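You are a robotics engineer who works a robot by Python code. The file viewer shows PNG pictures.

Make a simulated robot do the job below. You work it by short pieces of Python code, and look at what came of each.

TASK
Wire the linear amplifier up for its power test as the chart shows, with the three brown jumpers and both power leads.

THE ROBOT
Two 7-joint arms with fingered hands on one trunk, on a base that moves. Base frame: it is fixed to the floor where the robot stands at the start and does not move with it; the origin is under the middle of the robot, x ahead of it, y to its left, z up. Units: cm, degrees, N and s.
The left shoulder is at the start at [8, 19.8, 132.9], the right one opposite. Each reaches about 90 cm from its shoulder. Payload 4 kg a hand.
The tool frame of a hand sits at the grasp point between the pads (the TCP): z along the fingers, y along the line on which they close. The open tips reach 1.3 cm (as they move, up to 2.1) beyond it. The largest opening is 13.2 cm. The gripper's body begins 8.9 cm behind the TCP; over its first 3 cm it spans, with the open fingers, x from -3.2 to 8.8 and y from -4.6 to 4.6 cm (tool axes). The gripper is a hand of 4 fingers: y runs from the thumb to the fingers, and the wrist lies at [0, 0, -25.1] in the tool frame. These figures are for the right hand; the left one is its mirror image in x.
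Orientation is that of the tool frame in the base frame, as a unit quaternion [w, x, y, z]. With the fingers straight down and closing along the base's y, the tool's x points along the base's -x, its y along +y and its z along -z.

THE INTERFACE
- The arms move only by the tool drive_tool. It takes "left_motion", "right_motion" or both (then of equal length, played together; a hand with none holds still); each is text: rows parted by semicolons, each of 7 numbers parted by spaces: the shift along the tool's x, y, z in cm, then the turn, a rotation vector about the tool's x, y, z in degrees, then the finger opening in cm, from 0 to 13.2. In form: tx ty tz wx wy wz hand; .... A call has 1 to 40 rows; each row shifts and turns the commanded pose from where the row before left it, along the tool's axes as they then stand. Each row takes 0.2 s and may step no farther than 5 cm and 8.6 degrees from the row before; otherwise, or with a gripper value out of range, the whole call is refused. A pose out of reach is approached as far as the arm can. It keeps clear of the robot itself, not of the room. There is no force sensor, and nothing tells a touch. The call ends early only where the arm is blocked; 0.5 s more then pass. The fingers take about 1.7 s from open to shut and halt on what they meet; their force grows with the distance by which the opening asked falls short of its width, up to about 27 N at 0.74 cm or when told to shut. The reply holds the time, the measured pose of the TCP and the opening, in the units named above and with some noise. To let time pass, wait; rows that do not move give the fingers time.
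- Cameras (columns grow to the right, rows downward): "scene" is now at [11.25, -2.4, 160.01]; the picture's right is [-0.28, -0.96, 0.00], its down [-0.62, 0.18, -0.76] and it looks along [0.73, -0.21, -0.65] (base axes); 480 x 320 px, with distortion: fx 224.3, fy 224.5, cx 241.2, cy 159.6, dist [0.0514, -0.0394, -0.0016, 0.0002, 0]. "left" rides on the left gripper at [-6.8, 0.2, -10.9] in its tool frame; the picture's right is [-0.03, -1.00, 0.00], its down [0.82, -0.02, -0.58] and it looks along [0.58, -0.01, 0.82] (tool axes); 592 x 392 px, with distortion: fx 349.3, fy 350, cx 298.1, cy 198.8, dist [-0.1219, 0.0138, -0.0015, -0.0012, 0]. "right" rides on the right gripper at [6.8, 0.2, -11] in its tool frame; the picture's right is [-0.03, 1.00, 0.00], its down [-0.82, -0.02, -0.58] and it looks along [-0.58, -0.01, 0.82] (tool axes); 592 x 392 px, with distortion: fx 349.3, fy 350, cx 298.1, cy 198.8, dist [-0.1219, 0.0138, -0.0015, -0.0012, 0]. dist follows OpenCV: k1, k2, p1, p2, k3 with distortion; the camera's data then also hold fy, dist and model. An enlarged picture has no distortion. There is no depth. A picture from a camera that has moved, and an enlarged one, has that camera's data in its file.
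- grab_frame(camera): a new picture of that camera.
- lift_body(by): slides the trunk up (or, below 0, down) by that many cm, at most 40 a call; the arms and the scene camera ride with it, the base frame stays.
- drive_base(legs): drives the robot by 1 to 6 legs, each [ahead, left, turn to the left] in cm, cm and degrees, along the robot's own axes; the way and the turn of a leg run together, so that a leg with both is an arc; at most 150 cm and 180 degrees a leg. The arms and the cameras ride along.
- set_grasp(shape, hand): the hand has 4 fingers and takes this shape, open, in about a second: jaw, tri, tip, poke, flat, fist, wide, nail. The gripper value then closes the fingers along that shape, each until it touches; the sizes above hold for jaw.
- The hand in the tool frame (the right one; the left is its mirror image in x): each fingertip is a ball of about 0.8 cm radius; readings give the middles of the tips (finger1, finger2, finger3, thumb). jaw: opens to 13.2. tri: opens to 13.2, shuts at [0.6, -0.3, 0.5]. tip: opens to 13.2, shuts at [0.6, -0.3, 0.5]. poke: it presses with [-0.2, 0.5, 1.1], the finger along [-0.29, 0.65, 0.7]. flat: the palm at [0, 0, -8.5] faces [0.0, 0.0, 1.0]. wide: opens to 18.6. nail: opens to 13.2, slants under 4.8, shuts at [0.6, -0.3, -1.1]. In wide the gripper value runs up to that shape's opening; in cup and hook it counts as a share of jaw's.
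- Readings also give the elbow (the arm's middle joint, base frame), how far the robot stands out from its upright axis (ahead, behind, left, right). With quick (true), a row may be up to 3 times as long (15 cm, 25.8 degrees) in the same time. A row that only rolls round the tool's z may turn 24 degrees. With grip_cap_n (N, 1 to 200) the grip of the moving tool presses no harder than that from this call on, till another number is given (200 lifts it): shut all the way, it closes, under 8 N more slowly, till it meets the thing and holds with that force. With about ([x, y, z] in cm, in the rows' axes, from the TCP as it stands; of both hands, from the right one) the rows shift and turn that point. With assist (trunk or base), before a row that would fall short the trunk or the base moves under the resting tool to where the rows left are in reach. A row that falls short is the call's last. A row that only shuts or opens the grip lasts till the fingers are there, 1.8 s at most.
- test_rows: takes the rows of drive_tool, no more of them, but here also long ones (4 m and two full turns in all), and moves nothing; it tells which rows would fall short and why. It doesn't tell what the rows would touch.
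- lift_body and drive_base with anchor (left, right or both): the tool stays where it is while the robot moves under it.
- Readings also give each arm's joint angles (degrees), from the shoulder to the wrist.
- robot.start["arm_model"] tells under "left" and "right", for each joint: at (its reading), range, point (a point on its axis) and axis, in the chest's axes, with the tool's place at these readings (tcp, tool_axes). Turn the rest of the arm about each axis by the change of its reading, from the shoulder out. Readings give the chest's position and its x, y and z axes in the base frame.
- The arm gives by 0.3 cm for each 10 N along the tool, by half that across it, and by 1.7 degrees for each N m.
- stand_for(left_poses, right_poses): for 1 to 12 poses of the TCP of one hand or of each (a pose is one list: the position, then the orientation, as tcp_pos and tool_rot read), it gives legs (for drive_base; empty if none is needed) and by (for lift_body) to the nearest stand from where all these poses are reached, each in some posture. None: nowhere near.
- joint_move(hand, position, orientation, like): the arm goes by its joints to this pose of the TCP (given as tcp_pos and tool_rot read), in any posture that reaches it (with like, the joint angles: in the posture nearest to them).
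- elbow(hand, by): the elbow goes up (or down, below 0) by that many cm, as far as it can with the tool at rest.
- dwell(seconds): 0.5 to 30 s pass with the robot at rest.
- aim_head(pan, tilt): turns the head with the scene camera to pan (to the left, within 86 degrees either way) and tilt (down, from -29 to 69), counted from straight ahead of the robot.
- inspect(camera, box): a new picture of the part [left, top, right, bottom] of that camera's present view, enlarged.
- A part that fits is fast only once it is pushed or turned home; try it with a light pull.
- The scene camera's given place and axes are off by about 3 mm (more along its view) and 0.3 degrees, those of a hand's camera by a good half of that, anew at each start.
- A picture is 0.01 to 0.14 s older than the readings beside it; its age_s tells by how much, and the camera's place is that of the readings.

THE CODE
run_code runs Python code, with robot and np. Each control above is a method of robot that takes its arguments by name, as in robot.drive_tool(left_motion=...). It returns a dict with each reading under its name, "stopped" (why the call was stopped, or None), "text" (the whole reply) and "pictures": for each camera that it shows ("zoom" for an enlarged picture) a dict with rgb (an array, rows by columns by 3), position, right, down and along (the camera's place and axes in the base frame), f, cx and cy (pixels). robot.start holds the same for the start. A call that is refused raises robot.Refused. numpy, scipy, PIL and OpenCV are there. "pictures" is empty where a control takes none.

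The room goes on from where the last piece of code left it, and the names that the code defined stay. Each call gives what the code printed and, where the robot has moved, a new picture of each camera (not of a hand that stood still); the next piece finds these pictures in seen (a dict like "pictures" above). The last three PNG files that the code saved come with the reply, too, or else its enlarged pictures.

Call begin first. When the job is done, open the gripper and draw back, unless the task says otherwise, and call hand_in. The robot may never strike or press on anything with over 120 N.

Request:
begin()

```text
The code runs in /workdir/runs/start0.
time_s: 0.0
left_tcp_pos: [30.75, 8.12, 98.76]
left_tool_rot: [-0.001, 0.0, 1.0, 0.0]
left_width: 13.2
left_shape: jaw
left_fingertips: [[-1.78, 7.33, 0.5], [1.73, 7.4, 0.42], [1.78, -7.4, 0.43], [-1.77, -7.45, 0.55]]
left_joint angles: [-27.2, -63.8, 95.1, 86.1, 108.4, 161.2, -134.4]
left_elbow: [4.95, 21.08, 112.86]
right_tcp_pos: [34.59, -17.51, 98.72]
right_tool_rot: [0.0, 0.0, 1.0, 0.0]
right_width: 13.2
right_shape: jaw
right_fingertips: [[1.77, 7.35, 0.56], [-1.8, 7.49, 0.51], [-1.77, -7.39, 0.46], [1.79, -7.38, 0.46]]
right_joint angles: [-4.8, -60.1, 95.0, 82.9, 106.8, 162.8, 21.6]
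right_elbow: [6.05, -19.86, 112.83]
trunk travel left (down, up): [-73.9, 10.1]
robot x, y, heading: [-0.01, -0.19, -0.0]
stands out: [40.4, 27.5, 34.2, 27.5]
chest position: [0.12, -0.05, 132.99]
chest axes: [[1.0, 0.0, -0.0006], [0.0, 1.0, 0.0001], [0.0006, -0.0001, 1.0]]
head pan, tilt: [-16.3, 40.1]
at 0 s; pictures: scene, right, left
```

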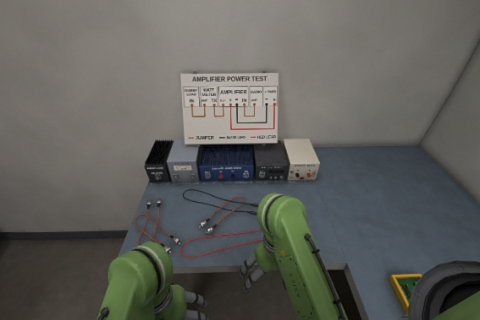

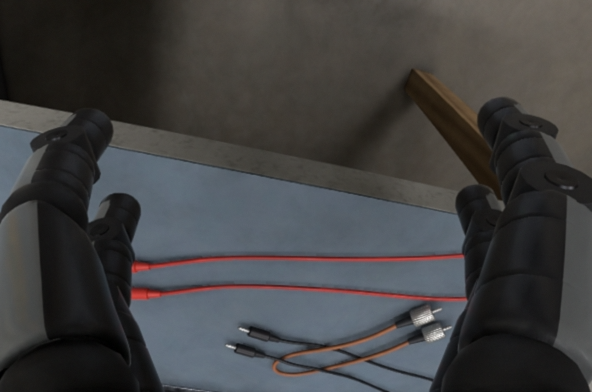

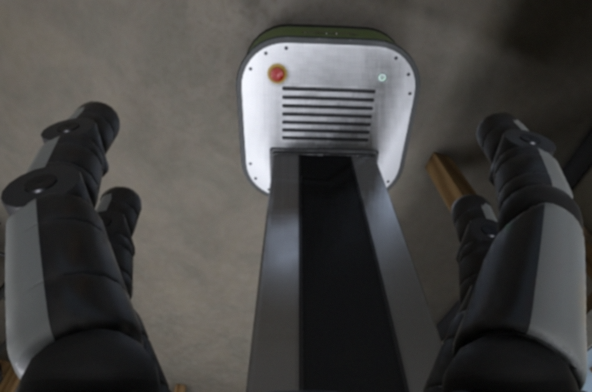

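```python
from PIL import Image
import json
def sv(p,name):
    Image.fromarray(p['rgb']).save(name)
r=robot.inspect(camera='scene',box=[170,65,290,150]); sv(r['pictures']['zoom'],'a.png')
print({k:v for k,v in r['pictures']['zoom'].items() if k!='rgb'}, r['pictures']['zoom']['rgb'].shape)
r=robot.inspect(camera='scene',box=[135,130,235,195]); sv(r['pictures']['zoom'],'b.png')
r=robot.inspect(camera='scene',box=[225,130,325,195]); sv(r['pictures']['zoom'],'c.png')
print(robot.start.keys())
print(robot.start['arm_model'])
```

```text
{'position': array([ 11.25,  -2.4 , 160.01]), 'right': array([-2.801e-01, -9.600e-01,  1.000e-04]), 'down': array([-0.6192,  0.1806, -0.7641]), 'along': array([ 0.7335, -0.2141, -0.6451]), 'f': 853.8, 'cx': 282.1, 'cy': 356.1, 'age_s': 0.046} (320, 480, 3)
dict_keys(['stopped', 'text', 'time_s', 'left_tcp_pos', 'left_tool_rot', 'left_width', 'left_shape', 'left_fingertips', 'left_joint angles', 'left_elbow', 'right_tcp_pos', 'right_tool_rot', 'right_width', 'right_shape', 'right_fingertips', 'right_joint angles', 'right_elbow', 'trunk travel left (down, up)', 'robot x, y, heading', 'stands out', 'chest position', 'chest axes', 'head pan, tilt', 'pictures', 'arm_model'])
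{'left': {'at': [-27.22, -63.82, 95.11, 86.08, 108.35, 161.17, -134.42], 'range': [[-107.0, 107.0], [-66.0, 124.0], [-26.0, 95.0], [2.0, 147.0], [-164.0, 164.0], [-164.0, 164.0], [-172.0, 172.0]], 'point': [[7.91, 19.77, 10.02], [7.92, 19.77, 0.02], [-5.48, 26.66, -7.4], [5.02, 21.26, -19.87], [14.21, 16.54, -18.58], [30.59, 8.11, -9.03], [30.59, 8.11, -16.03]], 'axis': [[-0.0006, 0.0001, 1.0], [-0.4574, -0.8893, -0.0002], [-0.4574, -0.8893, -0.0002], [-0.4574, -0.8893, -0.0002], [-0.7894, 0.4061, -0.4603], [-0.6066, 0.6185, 0.4995], [-0.0008, 0.0003, 1.0]], 'slides': [False, False, False, False, False, False, False], 'tcp': [30.61, 8.1, -34.16], 'tool_axes': [[-1.0, -0.0002, -0.0008], [-0.0002, 1.0, -0.0003], [0.0008, -0.0003, -1.0]]}, 'right': {'at': [-4.81, -60.14, 95.04, 82.9, 106.81, 162.82, 21.61], 'range': [[-107.0, 107.0], [-66.0, 124.0], [-26.0, 95.0], [2.0, 147.0], [-164.0, 164.0], [-164.0, 164.0], [-172.0, 172.0]], 'point': [[7.91, -19.74, 10.03], [7.92, -19.74, 0.02], [-6.59, -20.96, -8.35], [5.94, -19.91, -20.06], [16.22, -19.05, -18.68], [34.5, -17.51, -9.0], [34.51, -17.51, -16.0]], 'axis': [[0.0006, -0.0001, -1.0], [0.0838, -0.9965, 0.0001], [0.0838, -0.9965, 0.0001], [0.0838, -0.9965, 0.0001], [0.8813, 0.0742, 0.4668], [0.8054, 0.3189, -0.4997], [0.0006, 0.0, -1.0]], 'slides': [False, False, False, False, False, False, False], 'tcp': [34.52, -17.51, -34.13], 'tool_axes': [[-1.0, 0.0, -0.0006], [0.0, 1.0, 0.0], [0.0006, 0.0, -1.0]]}}
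at 0 s; pictures: a.png, b.png, c.png
```

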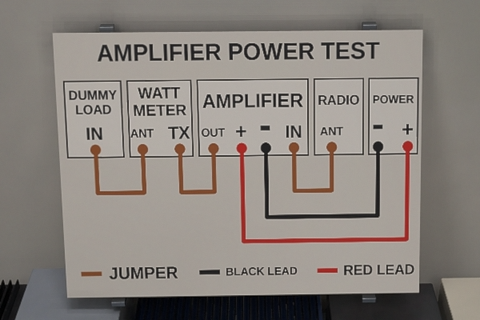

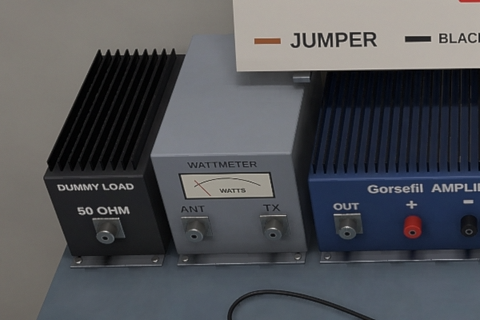

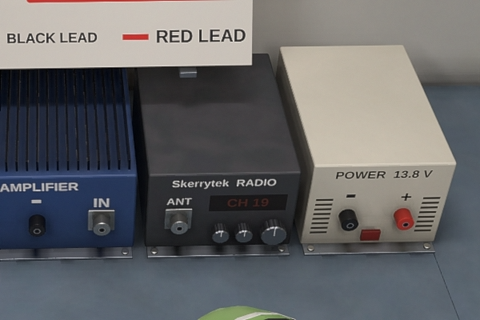

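```python
r=robot.inspect(camera='scene',box=[120,180,240,260]); sv(r['pictures']['zoom'],'a.png')
r=robot.inspect(camera='scene',box=[170,180,290,265]); sv(r['pictures']['zoom'],'b.png')
r=robot.inspect(camera='right',box=[210,270,470,392]); sv(r['pictures']['zoom'],'c.png')
print({k:v for k,v in robot.start['pictures']['right'].items() if k!='rgb'})
```

```text
{'position': array([ 27.84, -17.41, 109.65]), 'right': array([ 2.610e-02,  9.997e-01, -6.000e-04]), 'down': array([ 0.817 , -0.0209,  0.5763]), 'along': array([ 0.5761, -0.0155, -0.8173]), 'f': 349.3, 'cx': 298.1, 'cy': 198.8, 'fy': 350.0, 'dist': array([-0.1219,  0.0138, -0.0015, -0.0012,  0.    ]), 'model': 'radial', 'age_s': 0.034}
at 0 s; pictures: a.png, b.png, c.png
```

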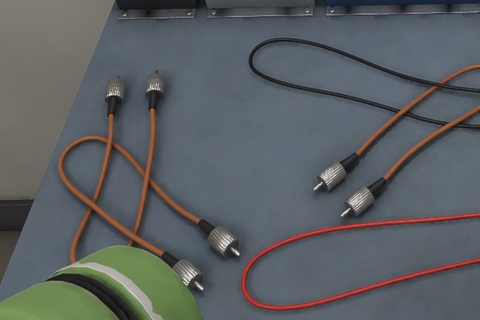

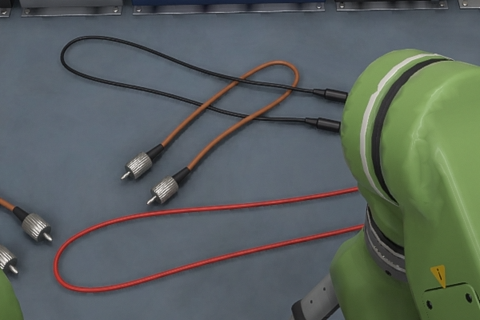

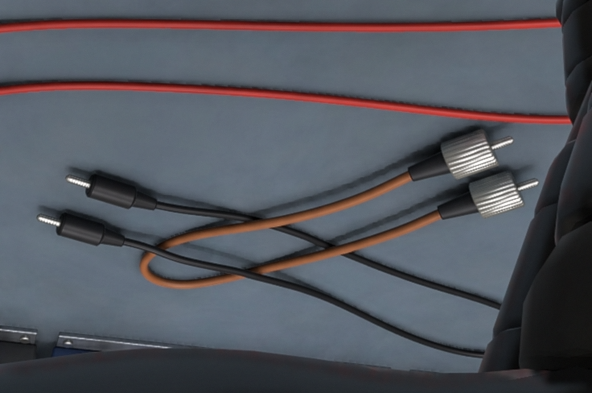

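```python
import cv2
from scipy.spatial.transform import Rotation as Rot
np.set_printoptions(precision=2,suppress=True,linewidth=150)
def camR(p): return np.array([p['right'],p['down'],p['along']]).T
def ray(p,u,v):
    K=np.array([[p['f'],0,p['cx']],[0,p.get('fy',p['f']),p['cy']],[0,0,1.]])
    d=np.array(p.get('dist',np.zeros(5)),float)
    x=cv2.undistortPointsIter(np.array([[[u,v]]],float),K,d,None,None,(3,50,1e-9))[0,0]
    r=camR(p)@np.array([x[0],x[1],1.]); return np.array(p['position'],float),r/np.linalg.norm(r)
def proj(p,P):
    P=np.atleast_2d(np.array(P,float))
    K=np.array([[p['f'],0,p['cx']],[0,p.get('fy',p['f']),p['cy']],[0,0,1.]])
    d=np.array(p.get('dist',np.zeros(5)),float)
    Q=(P-p['position'])@camR(p)
    return cv2.projectPoints(Q,np.zeros(3),np.zeros(3),K,d)[0][:,0,:].squeeze()
def onz(p,u,v,z):
    o,d=ray(p,u,v); return o+d*(z-o[2])/d[2]
def onplane(p,u,v,P0,n):
    o,d=ray(p,u,v); return o+d*((np.array(P0)-o)@n)/(d@n)
def tri(*obs):
    A=np.zeros((3,3));b=np.zeros(3);rs=[]
    for p,u,v in obs:
        o,d=ray(p,u,v);M=np.eye(3)-np.outer(d,d);A+=M;b+=M@o;rs.append((o,M))
    X=np.linalg.solve(A,b)
    return X,np.array([np.linalg.norm(M@(X-o)) for o,M in rs])
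def zoom(cam,box,name=None):
    p=robot.inspect(camera=cam,box=[int(round(b)) for b in box])['pictures']['zoom']
    if name: sv(p,name)
    return p
zs=zoom('scene',[170,180,290,265]); zr=zoom('right',[210,270,470,392])
print(tri((zs,123,178),(zr,537,182)))
print(tri((zs,149,203),(zr,512,141)))
print(tri((zs,297,75),(zr,143,268)))
S0=robot.start['pictures']['scene']
```

```text
(array([61.44, -0.95, 87.2 ]), array([0.21, 0.21]))
(array([58.01, -2.95, 87.25]), array([0.23, 0.23]))
(array([ 68.69, -21.17,  87.49]), array([0.32, 0.32]))
at 0 s; pictures: 008_zoom.png, 009_zoom.png
```

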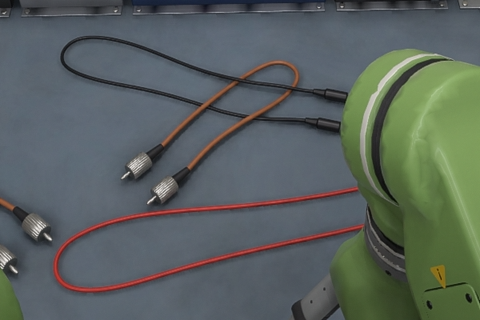

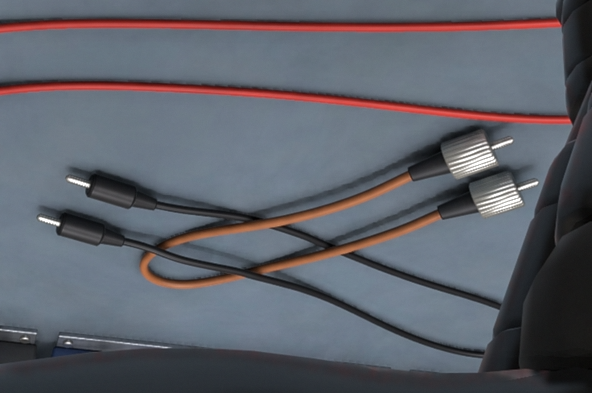

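```python
ZT=86.3
for n,(u,v) in dict(foot_l=(149,182),foot_r=(316,181),edge1=(180,268),edge2=(345,263),leftedge1=(149,183),leftedge2=(118,258),back=(420,147),back2=(320,147)).items():
    print(n,onz(S0,u,v,ZT))
R0=robot.start['pictures']['right']
print(onz(R0,0,123,ZT),onz(R0,455,212,ZT))
zb=zoom('scene',[135,130,235,195]);zc=zoom('scene',[225,130,325,195])
print(onz(zb,68,266,ZT),onz(zb,305,263,ZT),onz(zc,434,253,ZT))
zd=zoom('scene',[120,180,240,260])
for n,(u,v) in dict(a=(115,90),b=(155,86),c=(222,240),d=(187,273),e=(331,178),f=(360,201)).items(): print(n,onz(zd,u,v,ZT+0.9))
```

```text
foot_l [91.63 17.6  86.3 ]
foot_r [ 71.   -55.33  86.3 ]
edge1 [48.66  7.2  86.3 ]
edge2 [ 35.28 -44.73  86.3 ]
leftedge1 [90.98 17.58 86.3 ]
leftedge2 [57.86 26.62 86.3 ]
back [  78.12 -121.6    86.3 ]
back2 [ 93.22 -70.82  86.3 ]
[ 36.54 -40.85  86.3 ] [46.05 -4.33 86.3 ]
[89.94 17.44 86.3 ] [84.16 -3.76 86.3 ] [ 70.58 -54.73  86.3 ]
a [78.51 17.11 87.2 ]
b [77.91 13.2  87.2 ]
c [58.43  7.78 87.2 ]
d [56.14 10.85 87.2 ]
e [62.02 -2.39 87.2 ]
f [58.87 -4.54 87.2 ]
at 0 s; pictures: 010_zoom.png, 011_zoom.png, 012_zoom.png
```

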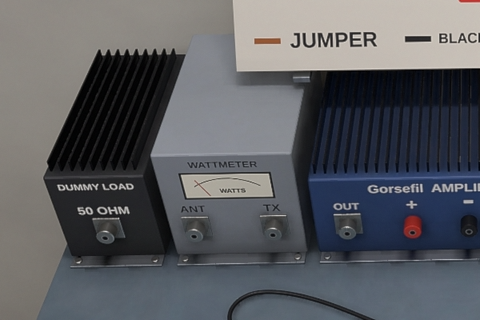

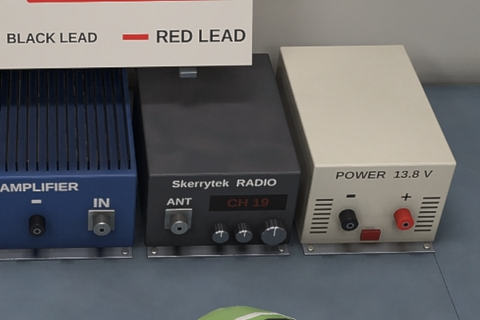

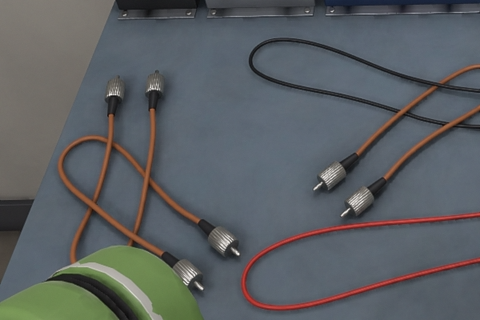

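```python
def rows(rs): return '; '.join(' '.join('%.4f'%x for x in r) for r in rs)
for sh in ['tri','tip','nail']:
    r=robot.set_grasp(shape=sh,hand='right')
    print(sh,r['right_width'],r['right_fingertips'])
    for w in [4.5,3,1.8,0.9,0]:
        r=robot.drive_tool(right_motion=rows([[0,0,0,0,0,0,w]]))
        print('  ',w,r['right_width'],r['right_fingertips'],r['time_s'])
        if w==1.8:
            a=r['pictures']['right']['rgb'] if 'right' in r['pictures'] else robot.grab_frame(camera='right')['pictures']['right']['rgb']
            Image.fromarray(a).save(sh+'.png')
print(r['text'])
```

```text
tri 13.2 [[1.77, 7.35, 0.56], [-1.8, 7.49, 0.51], [-1.77, -7.39, 0.46], [1.79, -7.38, 0.46]]
   4.5 4.26 [[1.74, 2.9, 0.44], [-1.78, 2.9, 0.51], [-1.83, -2.92, 0.44], [1.82, -3.0, 0.46]] 3.2
   3 2.84 [[1.77, 2.1, 0.52], [-1.76, 2.1, 0.54], [-1.82, -2.1, 0.51], [1.78, -2.19, 0.59]] 4.2
   1.8 1.76 [[1.77, 1.52, 0.48], [-1.81, 1.59, 0.44], [-1.77, -1.57, 0.49], [1.87, -1.71, 0.52]] 5.2
   0.9 0.8 [[1.8, 0.89, 0.29], [-1.81, 0.95, 0.41], [-1.81, -0.91, 0.43], [1.8, -1.1, 0.39]] 6.3
   0 0.01 [[1.7, 0.52, 0.45], [-1.78, 0.51, 0.55], [-1.77, -0.48, 0.52], [1.77, -0.52, 0.33]] 7.2
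tip 12.19 [[1.82, 6.43, 0.88], [-1.8, 7.08, 0.62], [-1.82, -7.08, 0.57], [1.85, -7.02, 0.71]]
   4.5 4.51 [[1.85, 2.85, 0.52], [-1.79, 3.07, 0.54], [-1.74, -3.0, 0.57], [1.81, -3.06, 0.48]] 10.2
   3 2.97 [[1.78, 2.22, 0.55], [-1.78, 2.23, 0.48], [-1.75, -2.18, 0.38], [1.74, -2.35, 0.51]] 11.4
   1.8 1.7 [[1.78, 1.49, 0.48], [-1.74, 1.56, 0.53], [-1.81, -1.61, 0.54], [1.77, -1.59, 0.52]] 12.5
   0.9 0.8 [[1.75, 1.19, 0.51], [-1.75, 1.09, 0.53], [-1.8, -1.24, 0.56], [1.79, -1.2, 0.54]] 13.6
   0 0.01 [[1.8, 0.6, 0.53], [-1.79, 0.47, 0.5], [-1.78, -0.56, 0.45], [1.8, -0.36, 0.49]] 14.4
nail 12.27 [[1.75, 6.8, 0.75], [-1.86, 6.96, 0.68], [-1.85, -6.98, 0.71], [1.85, -7.21, 0.56]]
   4.5 4.06 [[1.81, 2.64, -1.16], [-1.81, 2.77, -1.05], [-1.8, -2.65, -1.21], [1.83, -3.07, -0.9]] 17.7
   3 2.82 [[1.91, 2.1, -1.07], [-1.79, 2.01, -1.08], [-1.8, -2.21, -1.06], [1.84, -2.31, -1.11]] 19.0
   1.8 1.56 [[1.85, 1.46, -1.18], [-1.88, 1.48, -1.2], [-1.81, -1.25, -1.22], [1.79, -1.64, -1.2]] 20.1
   0.9 0.68 [[1.86, 0.77, -1.32], [-1.79, 0.9, -1.28], [-1.82, -0.91, -1.31], [1.86, -1.06, -1.23]] 21.2
   0 0.01 [[1.8, 0.6, -1.15], [-1.75, 0.66, -1.23], [-1.88, -0.57, -1.18], [1.75, -0.52, -1.17]] 22.1
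time_s: 22.1
left_tcp_pos: [30.71, 8.14, 98.74]
left_tool_rot: [-0.001, 0.0, 1.0, 0.0]
left_width: 13.2
left_shape: jaw
left_fingertips: [[-1.78, 7.33, 0.5], [1.73, 7.4, 0.42], [1.78, -7.4, 0.43], [-1.77, -7.45, 0.55]]
left_joint angles: [-27.2, -63.9, 95.1, 86.2, 108.4, 161.2, -134.4]
left_elbow: [5.02, 21.29, 113.09]
right_tcp_pos: [34.62, -17.5, 98.76]
right_tool_rot: [0.0, 0.0, 1.0, 0.0]
right_width: 0.01
right_shape: nail
right_fingertips: [[1.8, 0.6, -1.15], [-1.75, 0.66, -1.23], [-1.88, -0.57, -1.18], [1.75, -0.52, -1.17]]
right_joint angles: [-4.8, -60.1, 95.2, 82.7, 106.7, 162.9, 21.6]
right_elbow: [6.05, -19.92, 113.06]
right joints allow a turn about the tool's z of: [150.0, -190.0]
trunk travel left (down, up): [-73.9, 10.1]
robot x, y, heading: [-0.01, -0.19, -0.0]
stands out: [40.4, 27.5, 34.2, 27.5]
chest position: [0.12, -0.05, 132.99]
chest axes: [[1.0, 0.0, -0.0006], [0.0, 1.0, 0.0001], [0.0006, -0.0001, 1.0]]
head pan, tilt: [-16.3, 40.1]
at 22 s; pictures: scene, right, tri.png, tip.png, nail.png
```

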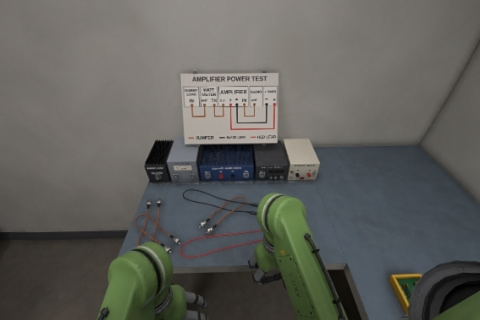

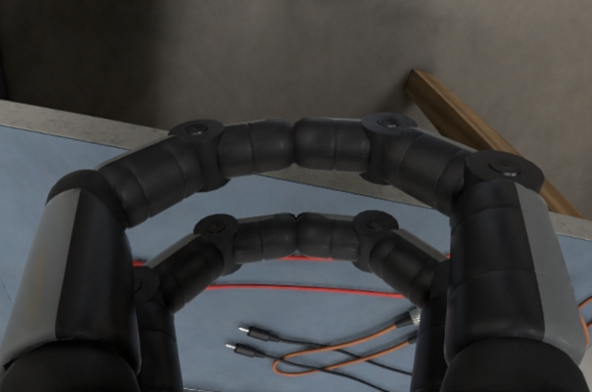

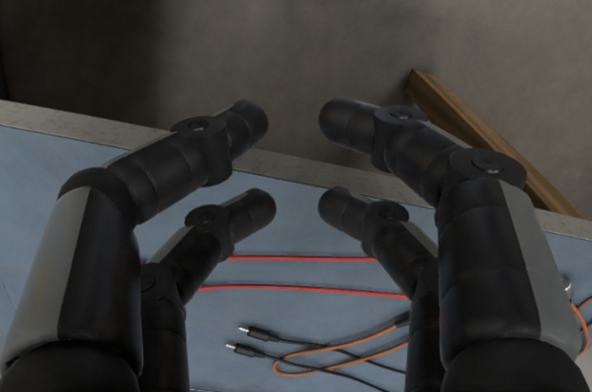

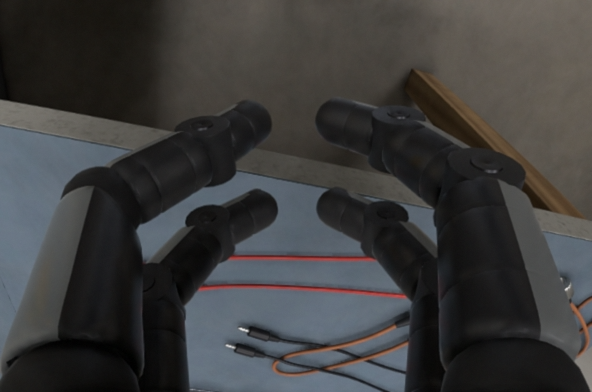

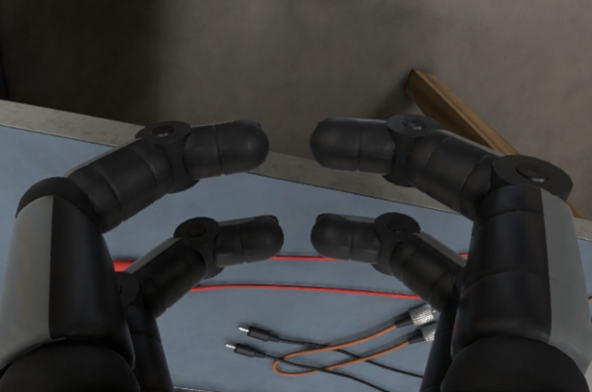

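```python
TH=np.radians(-15.0)
RB=Rot.from_euler('z',TH).as_matrix()   # bench axes in base frame
def W(p): return RB@np.array(p,float)
def B(p): return np.array(p,float)@RB
def q2R(q): return Rot.from_quat([q[1],q[2],q[3],q[0]]).as_matrix()
def R2q(R):
    q=Rot.from_matrix(R).as_quat(); return [float(q[3]),float(q[0]),float(q[1]),float(q[2])]
ST={}
def upd(r):
    for k,v in r.items():
        if k not in('pictures','text'): ST[k]=v
    if r.get('stopped'): print('STOPPED:',r['stopped'])
    return r
def pose(h): return np.array(ST[h+'_tcp_pos'],float),q2R(ST[h+'_tool_rot'])
def show(h):
    p,R=pose(h); Rb=RB.T@R
    print(h,'B pos',B(p),'x',Rb[:,0],'z',Rb[:,2],'w',ST[h+'_width'],'j',ST[h+'_joint angles'],'t',ST['time_s'])
upd(robot.set_grasp(shape='jaw',hand='right'))
r=upd(robot.drive_base(legs=[[0,0,-15],[14,3,0]]))
print(r['text'])
r=upd(robot.aim_head(pan=0,tilt=48))
```

```text
time_s: 25.9
left_tcp_pos: [46.34, -0.74, 98.66]
left_tool_rot: [-0.002, 0.129, 0.992, 0.0]
left_width: 13.2
left_shape: jaw
left_fingertips: [[-1.78, 7.33, 0.5], [1.73, 7.4, 0.42], [1.78, -7.4, 0.43], [-1.77, -7.45, 0.55]]
left_joint angles: [-27.2, -63.8, 95.2, 86.0, 108.3, 161.2, -134.4]
left_elbow: [25.02, 18.49, 112.82]
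right_tcp_pos: [43.46, -26.55, 98.64]
right_tool_rot: [-0.002, 0.129, 0.992, 0.0]
right_width: 13.06
right_shape: jaw
right_fingertips: [[1.8, 7.37, 0.49], [-1.83, 7.35, 0.51], [-1.78, -7.37, 0.53], [1.77, -7.43, 0.49]]
right_joint angles: [-4.8, -60.2, 95.1, 82.8, 106.8, 162.9, 21.6]
right_elbow: [14.97, -21.48, 112.87]
trunk travel left (down, up): [-73.9, 10.1]
robot x, y, heading: [14.52, -0.69, -15.1]
stands out: [40.6, 27.5, 34.3, 27.5]
chest position: [14.67, -0.86, 132.95]
chest axes: [[0.9665, -0.2566, -0.0022], [0.2566, 0.9665, -0.0001], [0.0021, -0.0004, 1.0]]
head pan, tilt: [-16.3, 40.1]
at 27 s; pictures: scene, right, left
```

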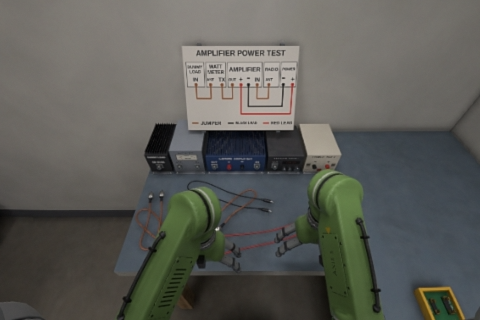

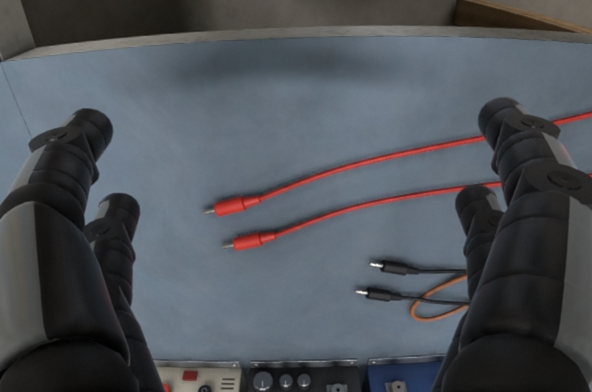

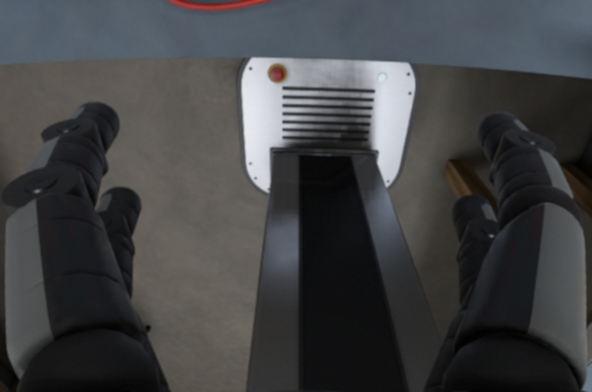

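```python
def ori(h,yaw=0,pitch=0,roll=0):
    # yaw: direction of hand's 'forward' in the bench frame; pitch>0: fingers tilt forward; roll about forward axis
    R0=np.array([[-1,0,0],[0,1,0],[0,0,-1.]]).T if h=='right' else np.array([[1,0,0],[0,-1,0],[0,0,-1.]]).T
    return RB@Rot.from_euler('z',yaw,degrees=True).as_matrix()@Rot.from_euler('x',roll,degrees=True).as_matrix()@Rot.from_euler('y',-pitch,degrees=True).as_matrix()@R0
WID={'left':13.2,'right':13.2}
def plan(h,p1,R1,w=None,step=3.0,astep=7.0,start=None,rv=None):
    p0,R0=pose(h) if start is None else start
    if w is None: w=WID[h]
    if rv is None: rv=Rot.from_matrix(R0.T@R1).as_rotvec()
    n=int(max(1,np.ceil(np.linalg.norm(p1-p0)/step),np.ceil(np.degrees(np.linalg.norm(rv))/astep)))
    out=[]
    for i in range(n):
        Ri=R0@Rot.from_rotvec(rv*i/n).as_matrix()
        out.append(list(Ri.T@(p1-p0)/n)+list(np.degrees(rv)/n)+[w])
    return out
def run(h,rs,**kw):
    for i in range(0,len(rs),40):
        r=upd(robot.drive_tool(**{h+'_motion':rows(rs[i:i+40])},**kw))
        if r.get('stopped'): break
    WID[h]=rs[-1][6]
    return r
def goto(h,pb,R=None,w=None,step=3.0,astep=7.0,rv=None,**kw):
    if R is None: R=pose(h)[1]
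    r=run(h,plan(h,W(pb),R,w,step,astep,rv=rv),**kw)
    p,Rm=pose(h); e=np.linalg.norm(p-W(pb)); ea=np.degrees(Rot.from_matrix(Rm.T@R).magnitude())
    if e>0.3 or ea>1.2: print('  off by',B(p)-pb,ea)
    return r
def test(h,pb,R,start=None,rv=None):
    rs=plan(h,W(pb),R,step=4.5,astep=8,start=start,rv=rv)
    r=robot.test_rows(**{h+'_motion':rows(rs)}); print(r['text'])
def grab(c,name=None):
    p=robot.grab_frame(camera=c)['pictures'][c]
    if name: sv(p,name)
    return p
show('left');show('right')
test('left',[55,36,106],ori('left',-90))
test('right',[58,-28,106],ori('right',0))
```

```text
left B pos [44.83 11.17 98.69] x [-1. -0.  0.] z [-0. -0. -1.] w 13.2 j [-27.3, -63.8, 95.2, 86.0, 108.3, 161.2, -134.4] t 27.1
right B pos [ 48.65 -14.49  98.67] x [-1. -0.  0.] z [-0. -0. -1.] w 13.06 j [-4.8, -60.2, 95.1, 82.9, 106.8, 162.9, 21.6] t 27.1
left hand would fall short: row 2, 3, 4, 5, 6, 7, 8, 9, 10, 11, 12 (row 2: joint 3, 6 at its end (1 is at the shoulder); short by 2.4 cm and 7.0 degrees; the last pose is in reach with the trunk moved by 10.0 cm; with assist the robot looks for a place from which the rows are in reach)
left fingertips at the last pose, as now bent (base frame): [[55.7, 24.2, 105.5], [54.8, 20.8, 105.5], [69.1, 16.9, 105.6], [70.0, 20.4, 105.6]]
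right hand would fall short: row 1, 2, 3, 4 (row 1: joint 3, 6 at its end (1 is at the shoulder); short by 3.5 cm and 0.0 degrees; the last pose is in reach with the trunk moved by 5.0 cm; with assist the robot looks for a place from which the rows are in reach)
right fingertips at the last pose, as now bent (base frame): [[49.0, -34.3, 105.6], [52.5, -35.4, 105.6], [48.7, -49.6, 105.6], [45.2, -48.6, 105.6]]
at 27 s; pictures: scene
```

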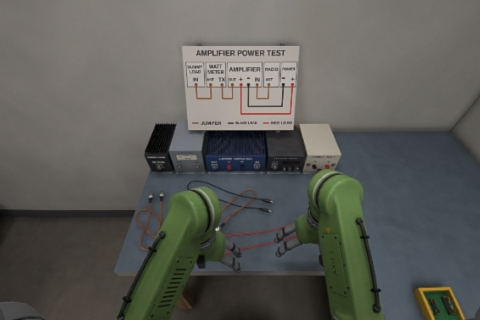

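```python
from scipy.optimize import least_squares
AM=robot.start['arm_model']
def rod(a,t):
    K=np.array([[0,-a[2],a[1]],[a[2],0,-a[0]],[-a[1],a[0],0]]); return np.eye(3)+np.sin(t)*K+(1-np.cos(t))*K@K
def fk(h,q,allp=False):
    m=AM[h];R=np.eye(3);t=np.zeros(3);pts=[];axs=[]
    for i in range(7):
        a=np.array(m['axis'][i]);a=a/np.linalg.norm(a);p=np.array(m['point'][i])
        pts.append(R@p+t);axs.append(R@a)
        Ri=rod(a,np.radians(q[i]-m['at'][i]))
        t=t+R@(p-Ri@p);R=R@Ri
    P=R@np.array(m['tcp'])+t;Rt=R@np.array(m['tool_axes']).T
    return (P,Rt,np.array(pts),np.array(axs)) if allp else (P,Rt)
def chest(): return np.array(ST['chest position']),np.array(ST['chest axes'])
def ik(h,P,R,q0,it=60,margin=1.0):
    lo=np.array(AM[h]['range'])[:,0]+margin;hi=np.array(AM[h]['range'])[:,1]-margin
    q=np.clip(np.array(q0,float),lo,hi)
    for k in range(it):
        p,Rt,pts,axs=fk(h,q,True)
        e=np.r_[P-p,20*Rot.from_matrix(R@Rt.T).as_rotvec()]
        if np.linalg.norm(e)<0.02: break
        J=np.r_[np.cross(axs,p-pts).T,20*axs.T]
        act=np.ones(7,bool)
        for _ in range(3):
            Ja=J*act; dq=np.degrees(Ja.T@np.linalg.solve(Ja@Ja.T+0.5*np.eye(6),e))
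            bad=((q>=hi-1e-6)&(dq>0))|((q<=lo+1e-6)&(dq<0))
            if not bad.any(): break
            act&=~bad
        q=np.clip(q+dq*min(1,15/max(abs(dq).max(),1e-9)),lo,hi)
    return q,np.linalg.norm(e)
for h in['left','right']:
    c,A=chest();p,R=fk(h,ST[h+'_joint angles']);print(A.T@p+c,A@p+c,pose(h)[0])
# reach map, chest frame, right hand straight down
Rd=np.array([[-1,0,0],[0,1,0],[0,0,-1.]]).T
for dz in [-55,-50,-45,-40,-35,-30,-25]:
    print('dz',dz)
    for y in [10,-5,-20,-35]:
        s=''
        for x in range(25,76,5):
            q,e=ik('right',np.array([x,y,dz]),Rd,AM['right']['at']); s+=' %2d%s'%(x,'+' if e<0.1 else '.')
        print('   y',y,s)
```

```text
[46.13 -0.79 98.7 ] [42.03 14.92 98.74] [46.19 -0.81 98.69]
[ 43.32 -26.48  98.71] [52.34 -8.79 98.76] [ 43.24 -26.59  98.67]
dz -55
   y 10  25+ 30+ 35+ 40+ 45+ 50+ 55+ 60. 65. 70. 75.
   y -5  25+ 30+ 35+ 40+ 45+ 50+ 55+ 60+ 65. 70. 75.
   y -20  25+ 30+ 35+ 40+ 45+ 50+ 55+ 60+ 65+ 70. 75.
   y -35  25+ 30+ 35+ 40+ 45+ 50+ 55+ 60+ 65. 70. 75.
dz -50
   y 10  25+ 30+ 35+ 40+ 45+ 50+ 55+ 60. 65. 70. 75.
   y -5  25+ 30+ 35+ 40+ 45+ 50+ 55+ 60+ 65+ 70. 75.
   y -20  25+ 30+ 35+ 40+ 45+ 50+ 55+ 60+ 65+ 70. 75.
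   y -35  25+ 30+ 35+ 40+ 45+ 50+ 55+ 60+ 65+ 70. 75.
dz -45
   y 10  25+ 30+ 35+ 40+ 45+ 50+ 55+ 60+ 65. 70. 75.
   y -5  25+ 30+ 35+ 40+ 45+ 50+ 55+ 60+ 65+ 70. 75.
   y -20  25+ 30+ 35+ 40+ 45+ 50+ 55+ 60+ 65+ 70. 75.
   y -35  25+ 30+ 35+ 40+ 45+ 50+ 55+ 60+ 65+ 70. 75.
dz -40
   y 10  25+ 30+ 35+ 40+ 45+ 50+ 55+ 60+ 65. 70. 75.
   y -5  25+ 30+ 35+ 40+ 45+ 50+ 55+ 60+ 65+ 70. 75.
   y -20  25+ 30+ 35+ 40+ 45+ 50+ 55+ 60+ 65+ 70+ 75.
   y -35  25+ 30+ 35+ 40+ 45+ 50+ 55+ 60+ 65+ 70. 75.
dz -35
   y 10  25+ 30+ 35+ 40+ 45+ 50+ 55+ 60+ 65. 70. 75.
   y -5  25. 30+ 35+ 40+ 45+ 50+ 55+ 60+ 65+ 70+ 75.
   y -20  25. 30. 35+ 40+ 45+ 50+ 55+ 60+ 65+ 70+ 75.
   y -35  25. 30+ 35+ 40+ 45+ 50+ 55+ 60+ 65+ 70+ 75.
dz -30
   y 10  25. 30. 35. 40+ 45+ 50+ 55+ 60+ 65+ 70. 75.
   y -5  25. 30. 35. 40. 45. 50+ 55+ 60+ 65+ 70+ 75.
   y -20  25. 30. 35. 40. 45. 50+ 55+ 60+ 65+ 70+ 75.
   y -35  25. 30. 35. 40. 45. 50+ 55+ 60+ 65+ 70+ 75.
dz -25
   y 10  25. 30. 35. 40. 45+ 50+ 55+ 60+ 65+ 70. 75.
   y -5  25. 30. 35. 40. 45. 50. 55+ 60+ 65+ 70+ 75.
   y -20  25. 30. 35. 40. 45. 50. 55+ 60+ 65+ 70+ 75.
   y -35  25. 30. 35. 40. 45. 50. 55+ 60+ 65+ 70+ 75.
at 27 s; pictures: none, as the robot has not moved
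```

```python
upd(robot.lift_body(by=8))
upd(robot.drive_base(legs=[[5,0,0]]))
print(B(ST['chest position']))
goto('right',[55,-32,104],ori('right',0))
goto('left',[55,40,104],ori('left',180))
show('left');show('right')
r=robot.test_rows(left_motion=rows([[0,0,0,0,0,20,13.2]]*9));print(r['text'])
r=robot.test_rows(left_motion=rows([[0,0,0,0,0,-20,13.2]]*9));print(r['text'])
```

```text
[ 19.66   3.04 140.65]
  off by [-0.95 12.64  2.08] 0.21473731076265992
  off by [ -2.49 -14.55   1.44] 0.2433804631175288
left B pos [ 52.51  25.45 105.44] x [-1. -0.  0.] z [-0. -0. -1.] w 13.2 j [5.7, -64.9, 95.6, 85.2, 112.5, 156.7, -163.3] t 32.6
right B pos [ 54.01 -19.32 106.09] x [-1. -0.  0.] z [ 0.  0. -1.] w 13.06 j [5.8, -59.9, 95.7, 82.0, 106.5, 163.1, 10.7] t 32.6
left hand would fall short: row 1, 2, 3, 4, 5, 6, 7, 8, 9 (row 1: joint 2, 3, 7 at its end (1 is at the shoulder); short by 0.1 cm and 10.0 degrees; another posture of the arm reaches the last pose; with assist the robot looks for a place from which the rows are in reach)
left fingertips at the last pose, as now bent (base frame): [[53.5, 4.2, 104.9], [56.9, 3.3, 104.9], [60.8, 17.6, 104.9], [57.3, 18.5, 104.9]]
every row is in reach
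left fingertips at the last pose, as now bent (base frame): [[53.5, 4.2, 104.9], [56.9, 3.3, 104.9], [60.8, 17.6, 104.9], [57.3, 18.5, 104.9]]
at 33 s; pictures: scene, right, left
```

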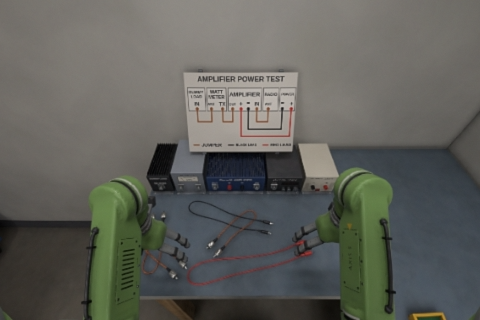

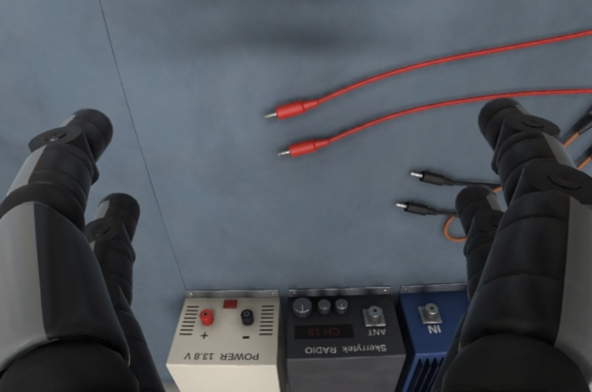

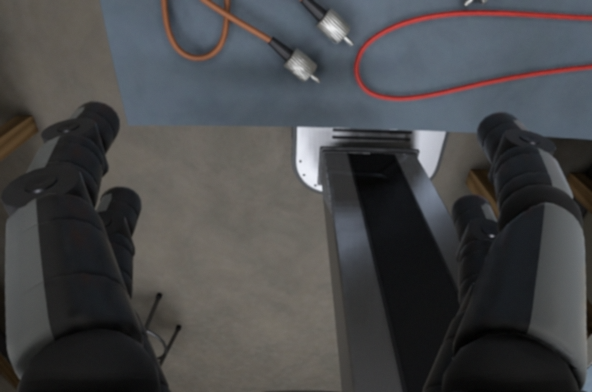

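```python
goto('left',[56,25,101],ori('left',180))
run('left',[[0,0,0,0,0,-20,13.2]]*9)
goto('left',[58,32,100],ori('left',0))
goto('right',[58,-22,100],ori('right',0))
show('left');show('right')
```

```text
STOPPED: stopped in row 3 (right hand): the arm was blocked; the commanded pose is now the measured one
  off by [-1.28 -4.33  0.53] 0.5397465579808987
  off by [-4.12  2.71  6.  ] 0.06805186633661367
left B pos [ 56.76  27.69 100.52] x [ 1.   -0.01 -0.  ] z [-0. -0. -1.] w 13.2 j [9.1, -40.9, 73.5, 83.8, 111.2, 158.1, 11.4] t 37.6
right B pos [ 53.88 -19.29 106.  ] x [-1. -0.  0.] z [ 0.  0. -1.] w 13.06 j [5.8, -59.2, 94.5, 82.4, 106.8, 162.9, 11.0] t 37.6
at 38 s; pictures: scene, left
```

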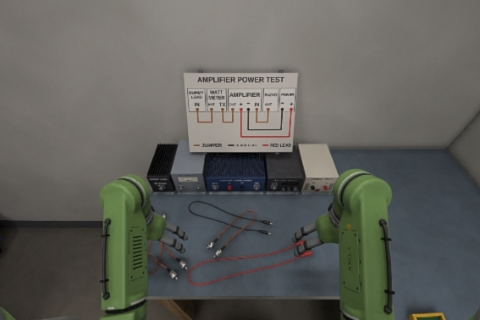

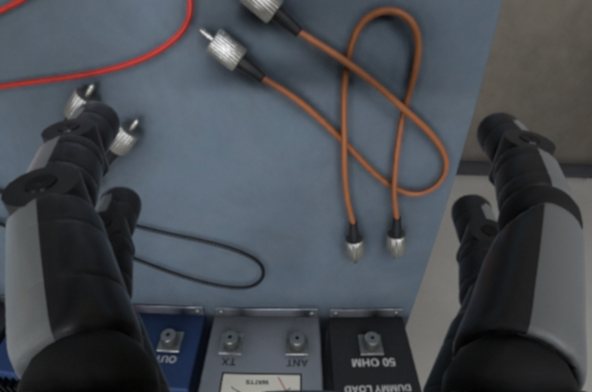

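```python
test('right',[58,-22,100],ori('right',0))
r=upd(robot.aim_head(pan=-60,tilt=35)); sv(r['pictures']['scene'],'a.png'); print(r['text'])
r=upd(robot.aim_head(pan=60,tilt=35)); sv(r['pictures']['scene'],'b.png')
r=upd(robot.aim_head(pan=0,tilt=52))
```

```text
right hand would fall short: row 1, 2 (row 1: the arm would meet the robot's body; short by 3.9 cm and 0.0 degrees; another posture of the arm reaches the last pose; with assist the robot looks for a place from which the rows are in reach)
right fingertips at the last pose, as now bent (base frame): [[50.6, -28.7, 99.6], [54.0, -29.8, 99.6], [50.2, -44.0, 99.6], [46.8, -43.0, 99.6]]
Traceback (most recent call last):
  File "code11", line 3, in <module>
    r=upd(robot.aim_head(pan=-60,tilt=35)); sv(r['pictures']['scene'],'a.png'); print(r['text'])
                                               ~~~~~~~~~~~~~^^^^^^^^^
KeyError: 'scene'
at 39 s; pictures: scene
```

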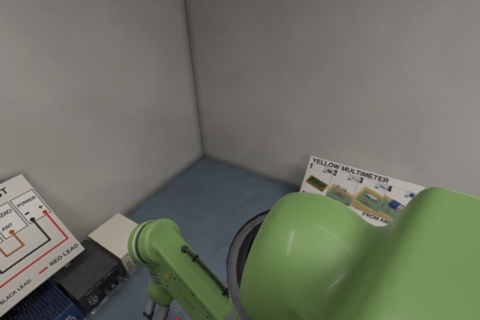

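```python
r=upd(robot.aim_head(pan=0,tilt=52))
print(r['text'])
test('right',[58,-17,102],ori('right',0))
test('right',[54,-16,106],ori('right',0))
test('right',[60,-19,106],ori('right',0))
```

```text
time_s: 41.0
left_tcp_pos: [61.97, 12.02, 100.49]
left_tool_rot: [0.001, 0.991, -0.136, -0.002]
left_width: 13.2
left_shape: jaw
left_fingertips: [[-1.78, 7.33, 0.5], [1.73, 7.4, 0.42], [1.78, -7.4, 0.43], [-1.77, -7.45, 0.55]]
left_joint angles: [9.1, -40.9, 73.5, 83.6, 111.2, 158.1, 11.4]
left_elbow: [33.06, 14.84, 115.23]
right_tcp_pos: [47.25, -32.66, 105.84]
right_tool_rot: [0.0, 0.13, 0.992, 0.0]
right_width: 13.06
right_shape: jaw
right_fingertips: [[1.8, 7.37, 0.49], [-1.83, 7.35, 0.51], [-1.78, -7.37, 0.53], [1.77, -7.43, 0.49]]
right_joint angles: [5.9, -59.1, 94.6, 82.2, 106.8, 162.9, 10.9]
right_elbow: [20.37, -22.63, 120.17]
trunk travel left (down, up): [-81.3, 2.7]
robot x, y, heading: [19.4, -1.69, -14.7]
stands out: [43.1, 27.5, 32.8, 30.8]
chest position: [19.34, -2.04, 140.25]
chest axes: [[0.9665, -0.2566, -0.0009], [0.2566, 0.9665, 0.0], [0.0009, -0.0002, 1.0]]
head pan, tilt: [0.0, 52.0]
every row is in reach
right fingertips at the last pose, as now bent (base frame): [[51.7, -23.8, 101.7], [55.1, -24.8, 101.7], [51.3, -39.0, 101.7], [47.8, -38.1, 101.7]]
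every row is in reach
right fingertips at the last pose, as now bent (base frame): [[48.1, -21.8, 105.7], [51.5, -22.8, 105.7], [47.7, -37.0, 105.7], [44.2, -36.1, 105.7]]
every row is in reach
right fingertips at the last pose, as now bent (base frame): [[53.1, -26.3, 105.7], [56.5, -27.3, 105.7], [52.7, -41.5, 105.7], [49.3, -40.6, 105.7]]
at 41 s; pictures: scene
```

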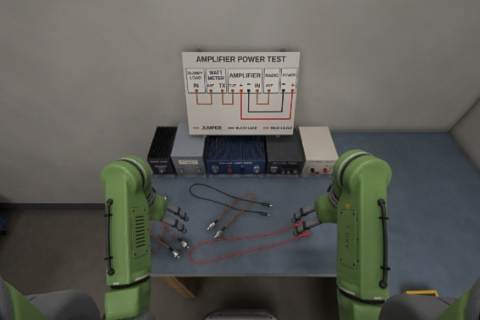

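```python
goto('right',[58,-17,102],ori('right',0))
goto('right',[64,-17,98],ori('right',0))
goto('left',[64,27,98],ori('left',0))
show('left');show('right')
PL1=grab('left');PR1=grab('right');PS1=grab('scene')
```

```text
STOPPED: stopped in row 2 (left hand): the arm was blocked; the commanded pose is now the measured one
  off by [-0.37 -0.1   0.25] 0.4673539354131172
left B pos [63.85 26.89 97.93] x [ 1.   -0.   -0.01] z [-0.01  0.   -1.  ] w 13.2 j [6.2, -23.0, 64.4, 70.8, 120.5, 147.2, 24.0] t 44.3
right B pos [ 63.78 -17.22  98.39] x [-1.   -0.01  0.  ] z [-0. -0. -1.] w 13.06 j [0.8, -26.1, 68.7, 68.9, 122.0, 145.1, 31.2] t 44.3
at 44 s; pictures: scene, right, left
```

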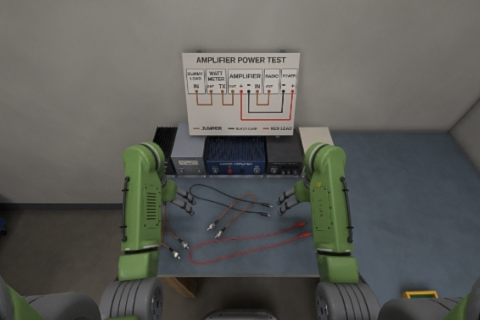

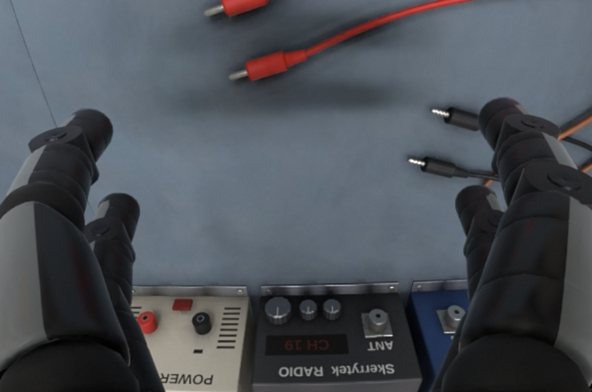

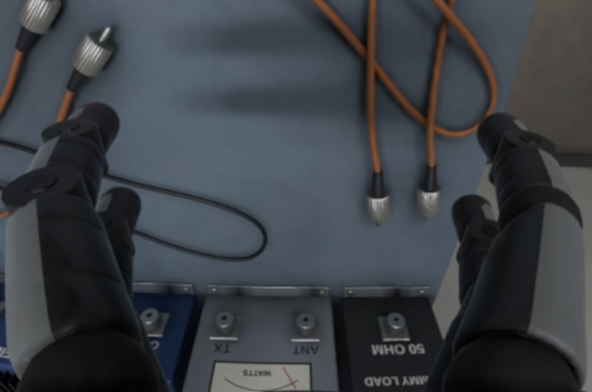

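```python
r=upd(robot.dwell(seconds=0.5)); print(r['text'])
r=goto('right',[62,-12,97],ori('right',0),step=2); print(r['text'])
```

```text
time_s: 44.8
left_tcp_pos: [68.52, 9.53, 98.0]
left_tool_rot: [0.001, 0.991, -0.131, -0.001]
left_width: 13.2
left_shape: jaw
left_fingertips: [[-1.78, 7.33, 0.5], [1.73, 7.4, 0.42], [1.78, -7.4, 0.43], [-1.77, -7.45, 0.55]]
left_joint angles: [6.3, -23.2, 64.4, 71.1, 120.6, 147.1, 24.0]
left_elbow: [39.11, 14.05, 115.06]
right_tcp_pos: [57.13, -33.14, 98.4]
right_tool_rot: [-0.001, 0.128, 0.992, -0.002]
right_width: 13.06
right_shape: jaw
right_fingertips: [[1.8, 7.37, 0.49], [-1.83, 7.35, 0.51], [-1.78, -7.37, 0.53], [1.77, -7.43, 0.49]]
right_joint angles: [0.8, -26.0, 68.7, 68.8, 122.0, 145.1, 31.2]
right_elbow: [28.24, -25.09, 115.66]
trunk travel left (down, up): [-81.3, 2.7]
robot x, y, heading: [19.4, -1.69, -14.7]
stands out: [50.6, 27.5, 32.1, 28.7]
chest position: [19.64, -2.12, 140.65]
chest axes: [[0.9665, -0.2566, -0.0017], [0.2566, 0.9665, -0.0001], [0.0017, -0.0004, 1.0]]
head pan, tilt: [0.0, 52.0]
time_s: 46.5
left_tcp_pos: [68.51, 9.54, 98.0]
left_tool_rot: [0.001, 0.991, -0.131, -0.001]
left_width: 13.2
left_shape: jaw
left_fingertips: [[-1.78, 7.33, 0.5], [1.73, 7.4, 0.42], [1.78, -7.4, 0.43], [-1.77, -7.45, 0.55]]
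left_joint angles: [6.3, -23.2, 64.4, 71.1, 120.6, 147.1, 24.0]
left_elbow: [39.11, 14.05, 115.06]
right_tcp_pos: [56.57, -27.64, 96.98]
right_tool_rot: [0.0, 0.133, 0.991, 0.003]
right_width: 13.06
right_shape: jaw
right_fingertips: [[1.8, 7.37, 0.49], [-1.83, 7.35, 0.51], [-1.78, -7.37, 0.53], [1.77, -7.43, 0.49]]
right_joint angles: [-7.5, -28.0, 64.7, 74.5, 122.7, 144.6, 40.6]
right_elbow: [26.88, -23.81, 114.45]
right joints allow a turn about the tool's z of: [140.0, -220.0]
trunk travel left (down, up): [-81.3, 2.7]
robot x, y, heading: [19.4, -1.69, -14.7]
stands out: [50.6, 27.5, 32.1, 27.5]
chest position: [19.64, -2.1, 140.65]
chest axes: [[0.9665, -0.2566, -0.0016], [0.2566, 0.9665, -0.0002], [0.0016, -0.0002, 1.0]]
head pan, tilt: [0.0, 52.0]
at 47 s; pictures: scene, right
```

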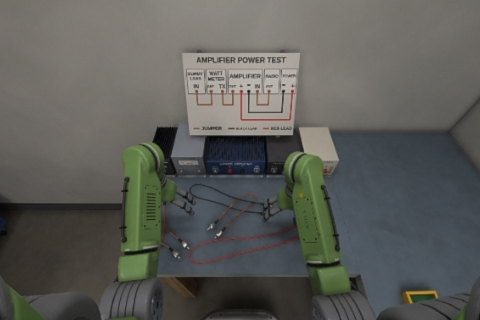

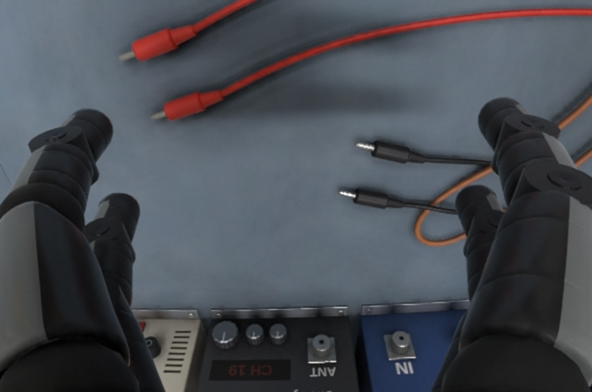

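```python
def zoomat(cam,Pb,half=40,name=None,ref=None):
    if ref is None: ref=grab(cam)
    u,v=proj(ref,W(Pb)); H,Wd=ref['rgb'].shape[:2]
    hw=half*1.5
    u=np.clip(u,hw,Wd-hw);v=np.clip(v,half,H-half)
    return zoom(cam,[u-hw,v-half,u+hw,v+half],name)
LA=zoomat('left',[82,29,91],70,'a.png')
goto('left',[70,29,95],ori('left',0,40),step=2,astep=5)
show('left')
LB=zoomat('left',[82,29,91],80,'b.png')
```

```text
left B pos [69.96 28.9  94.82] x [ 0.77 -0.    0.64] z [ 0.64  0.   -0.77] w 13.2 j [12.8, -25.3, 28.9, 106.9, 164.1, 84.7, 52.7] t 49.7
at 50 s; pictures: scene, left, a.png, b.png
```

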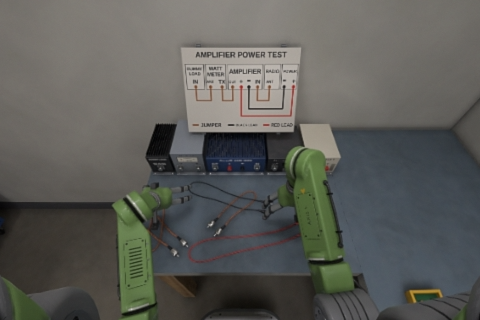

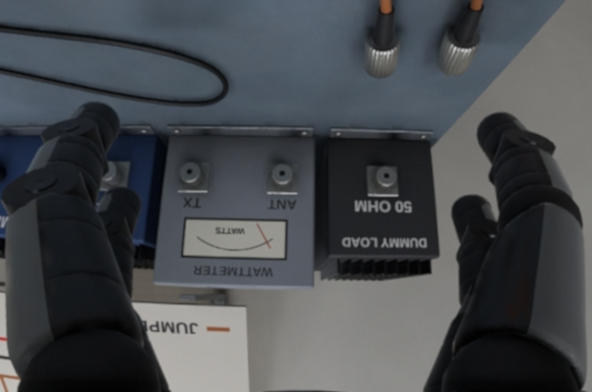

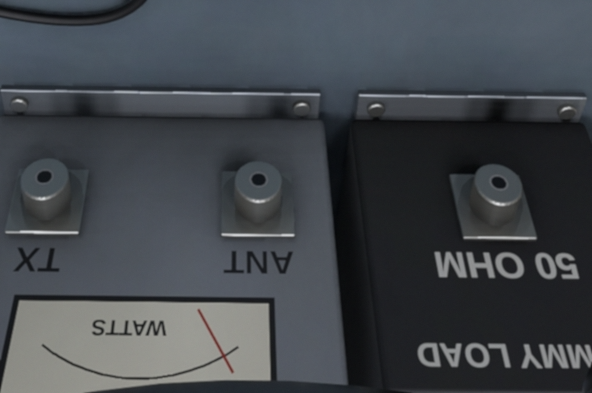

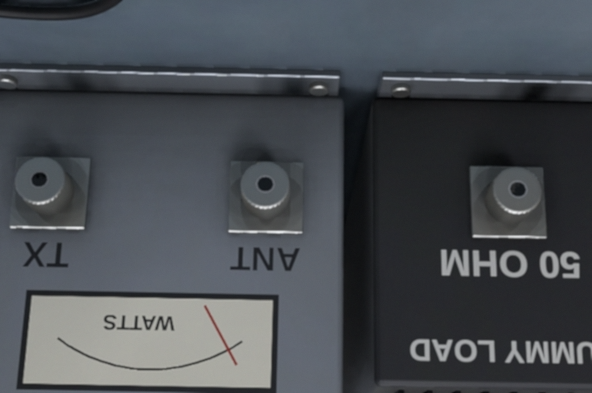

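```python
OBS=[]
def meta(p): return {k:v for k,v in p.items() if k!='rgb'}
def blob(p,u,v,rad=12):
    g=cv2.GaussianBlur(p['rgb'].astype(np.float32).mean(2),(0,0),0.8)
    u0,v0=int(round(u)),int(round(v))
    ys,xs=np.mgrid[v0-rad:v0+rad+1,u0-rad:u0+rad+1]
    sub=g[ys,xs]; rr=np.hypot(xs-u,ys-v)
    m=np.where(rr<rad*0.6,sub,999); iy,ix=np.unravel_index(m.argmin(),m.shape)
    lo=sub[iy,ix]; hi=np.median(sub[rr<rad]); hi=max(hi,np.percentile(sub[rr<rad],70))
    mask=(sub<(lo+hi)/2).astype(np.uint8); n,lab=cv2.connectedComponents(mask)
    mk=lab==lab[iy,ix]
    return xs[mk].mean(),ys[mk].mean(),mk.sum()
for p,d in [(LA,dict(tx=(44,177),ant=(259,179),load=(499,183))),(LB,dict(tx=(39,179),ant=(264,184),load=(517,188)))]:
    for k,(u,v) in d.items():
        b=blob(p,u,v); print(k,b); OBS.append(('left',meta(p),b[0],b[1],k))
SK={}
for k in['tx','ant','load']:
    X,e=tri(*[(o[1],o[2],o[3]) for o in OBS if o[4]==k]); SK[k]=B(X); print(k,B(X),e)
goto('left',[72,25,96],ori('left',35,15),step=2,astep=5)
LC=zoomat('left',[82,29,91],80,'a.png')
goto('left',[72,31,96],ori('left',-40,15),step=2,astep=5)
LD=zoomat('left',[82,26,91],80,'b.png')
show('left')
for p in [LC,LD]: print([proj(p,W(SK[k])) for k in SK])
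```

```text
tx (np.float64(43.89915966386555), np.float64(176.23529411764707), np.int64(119))
ant (np.float64(258.14406779661016), np.float64(179.1271186440678), np.int64(118))
load (np.float64(498.2991452991453), np.float64(182.13675213675214), np.int64(117))
tx (np.float64(38.72108843537415), np.float64(178.83673469387756), np.int64(147))
ant (np.float64(264.6986301369863), np.float64(183.58219178082192), np.int64(146))
load (np.float64(517.6758620689656), np.float64(188.87586206896552), np.int64(145))
tx [82.67 20.89 90.35] [0.06 0.06]
ant [82.58 27.98 90.39] [0.06 0.06]
load [82.47 35.92 90.43] [0.05 0.05]
left B pos [72.02 31.01 96.16] x [ 0.74 -0.63  0.25] z [ 0.19 -0.17 -0.97] w 13.2 j [17.1, -5.8, 47.5, 71.3, 144.6, 132.0, -11.8] t 55.6
[array([21.2 , 71.33]), array([263.17, 171.58]), array([469.85, 257.  ])]
[array([175.61, 236.93]), array([355.47, 159.28]), array([630.25,  40.34])]
at 56 s; pictures: scene, left, a.png, b.png
```

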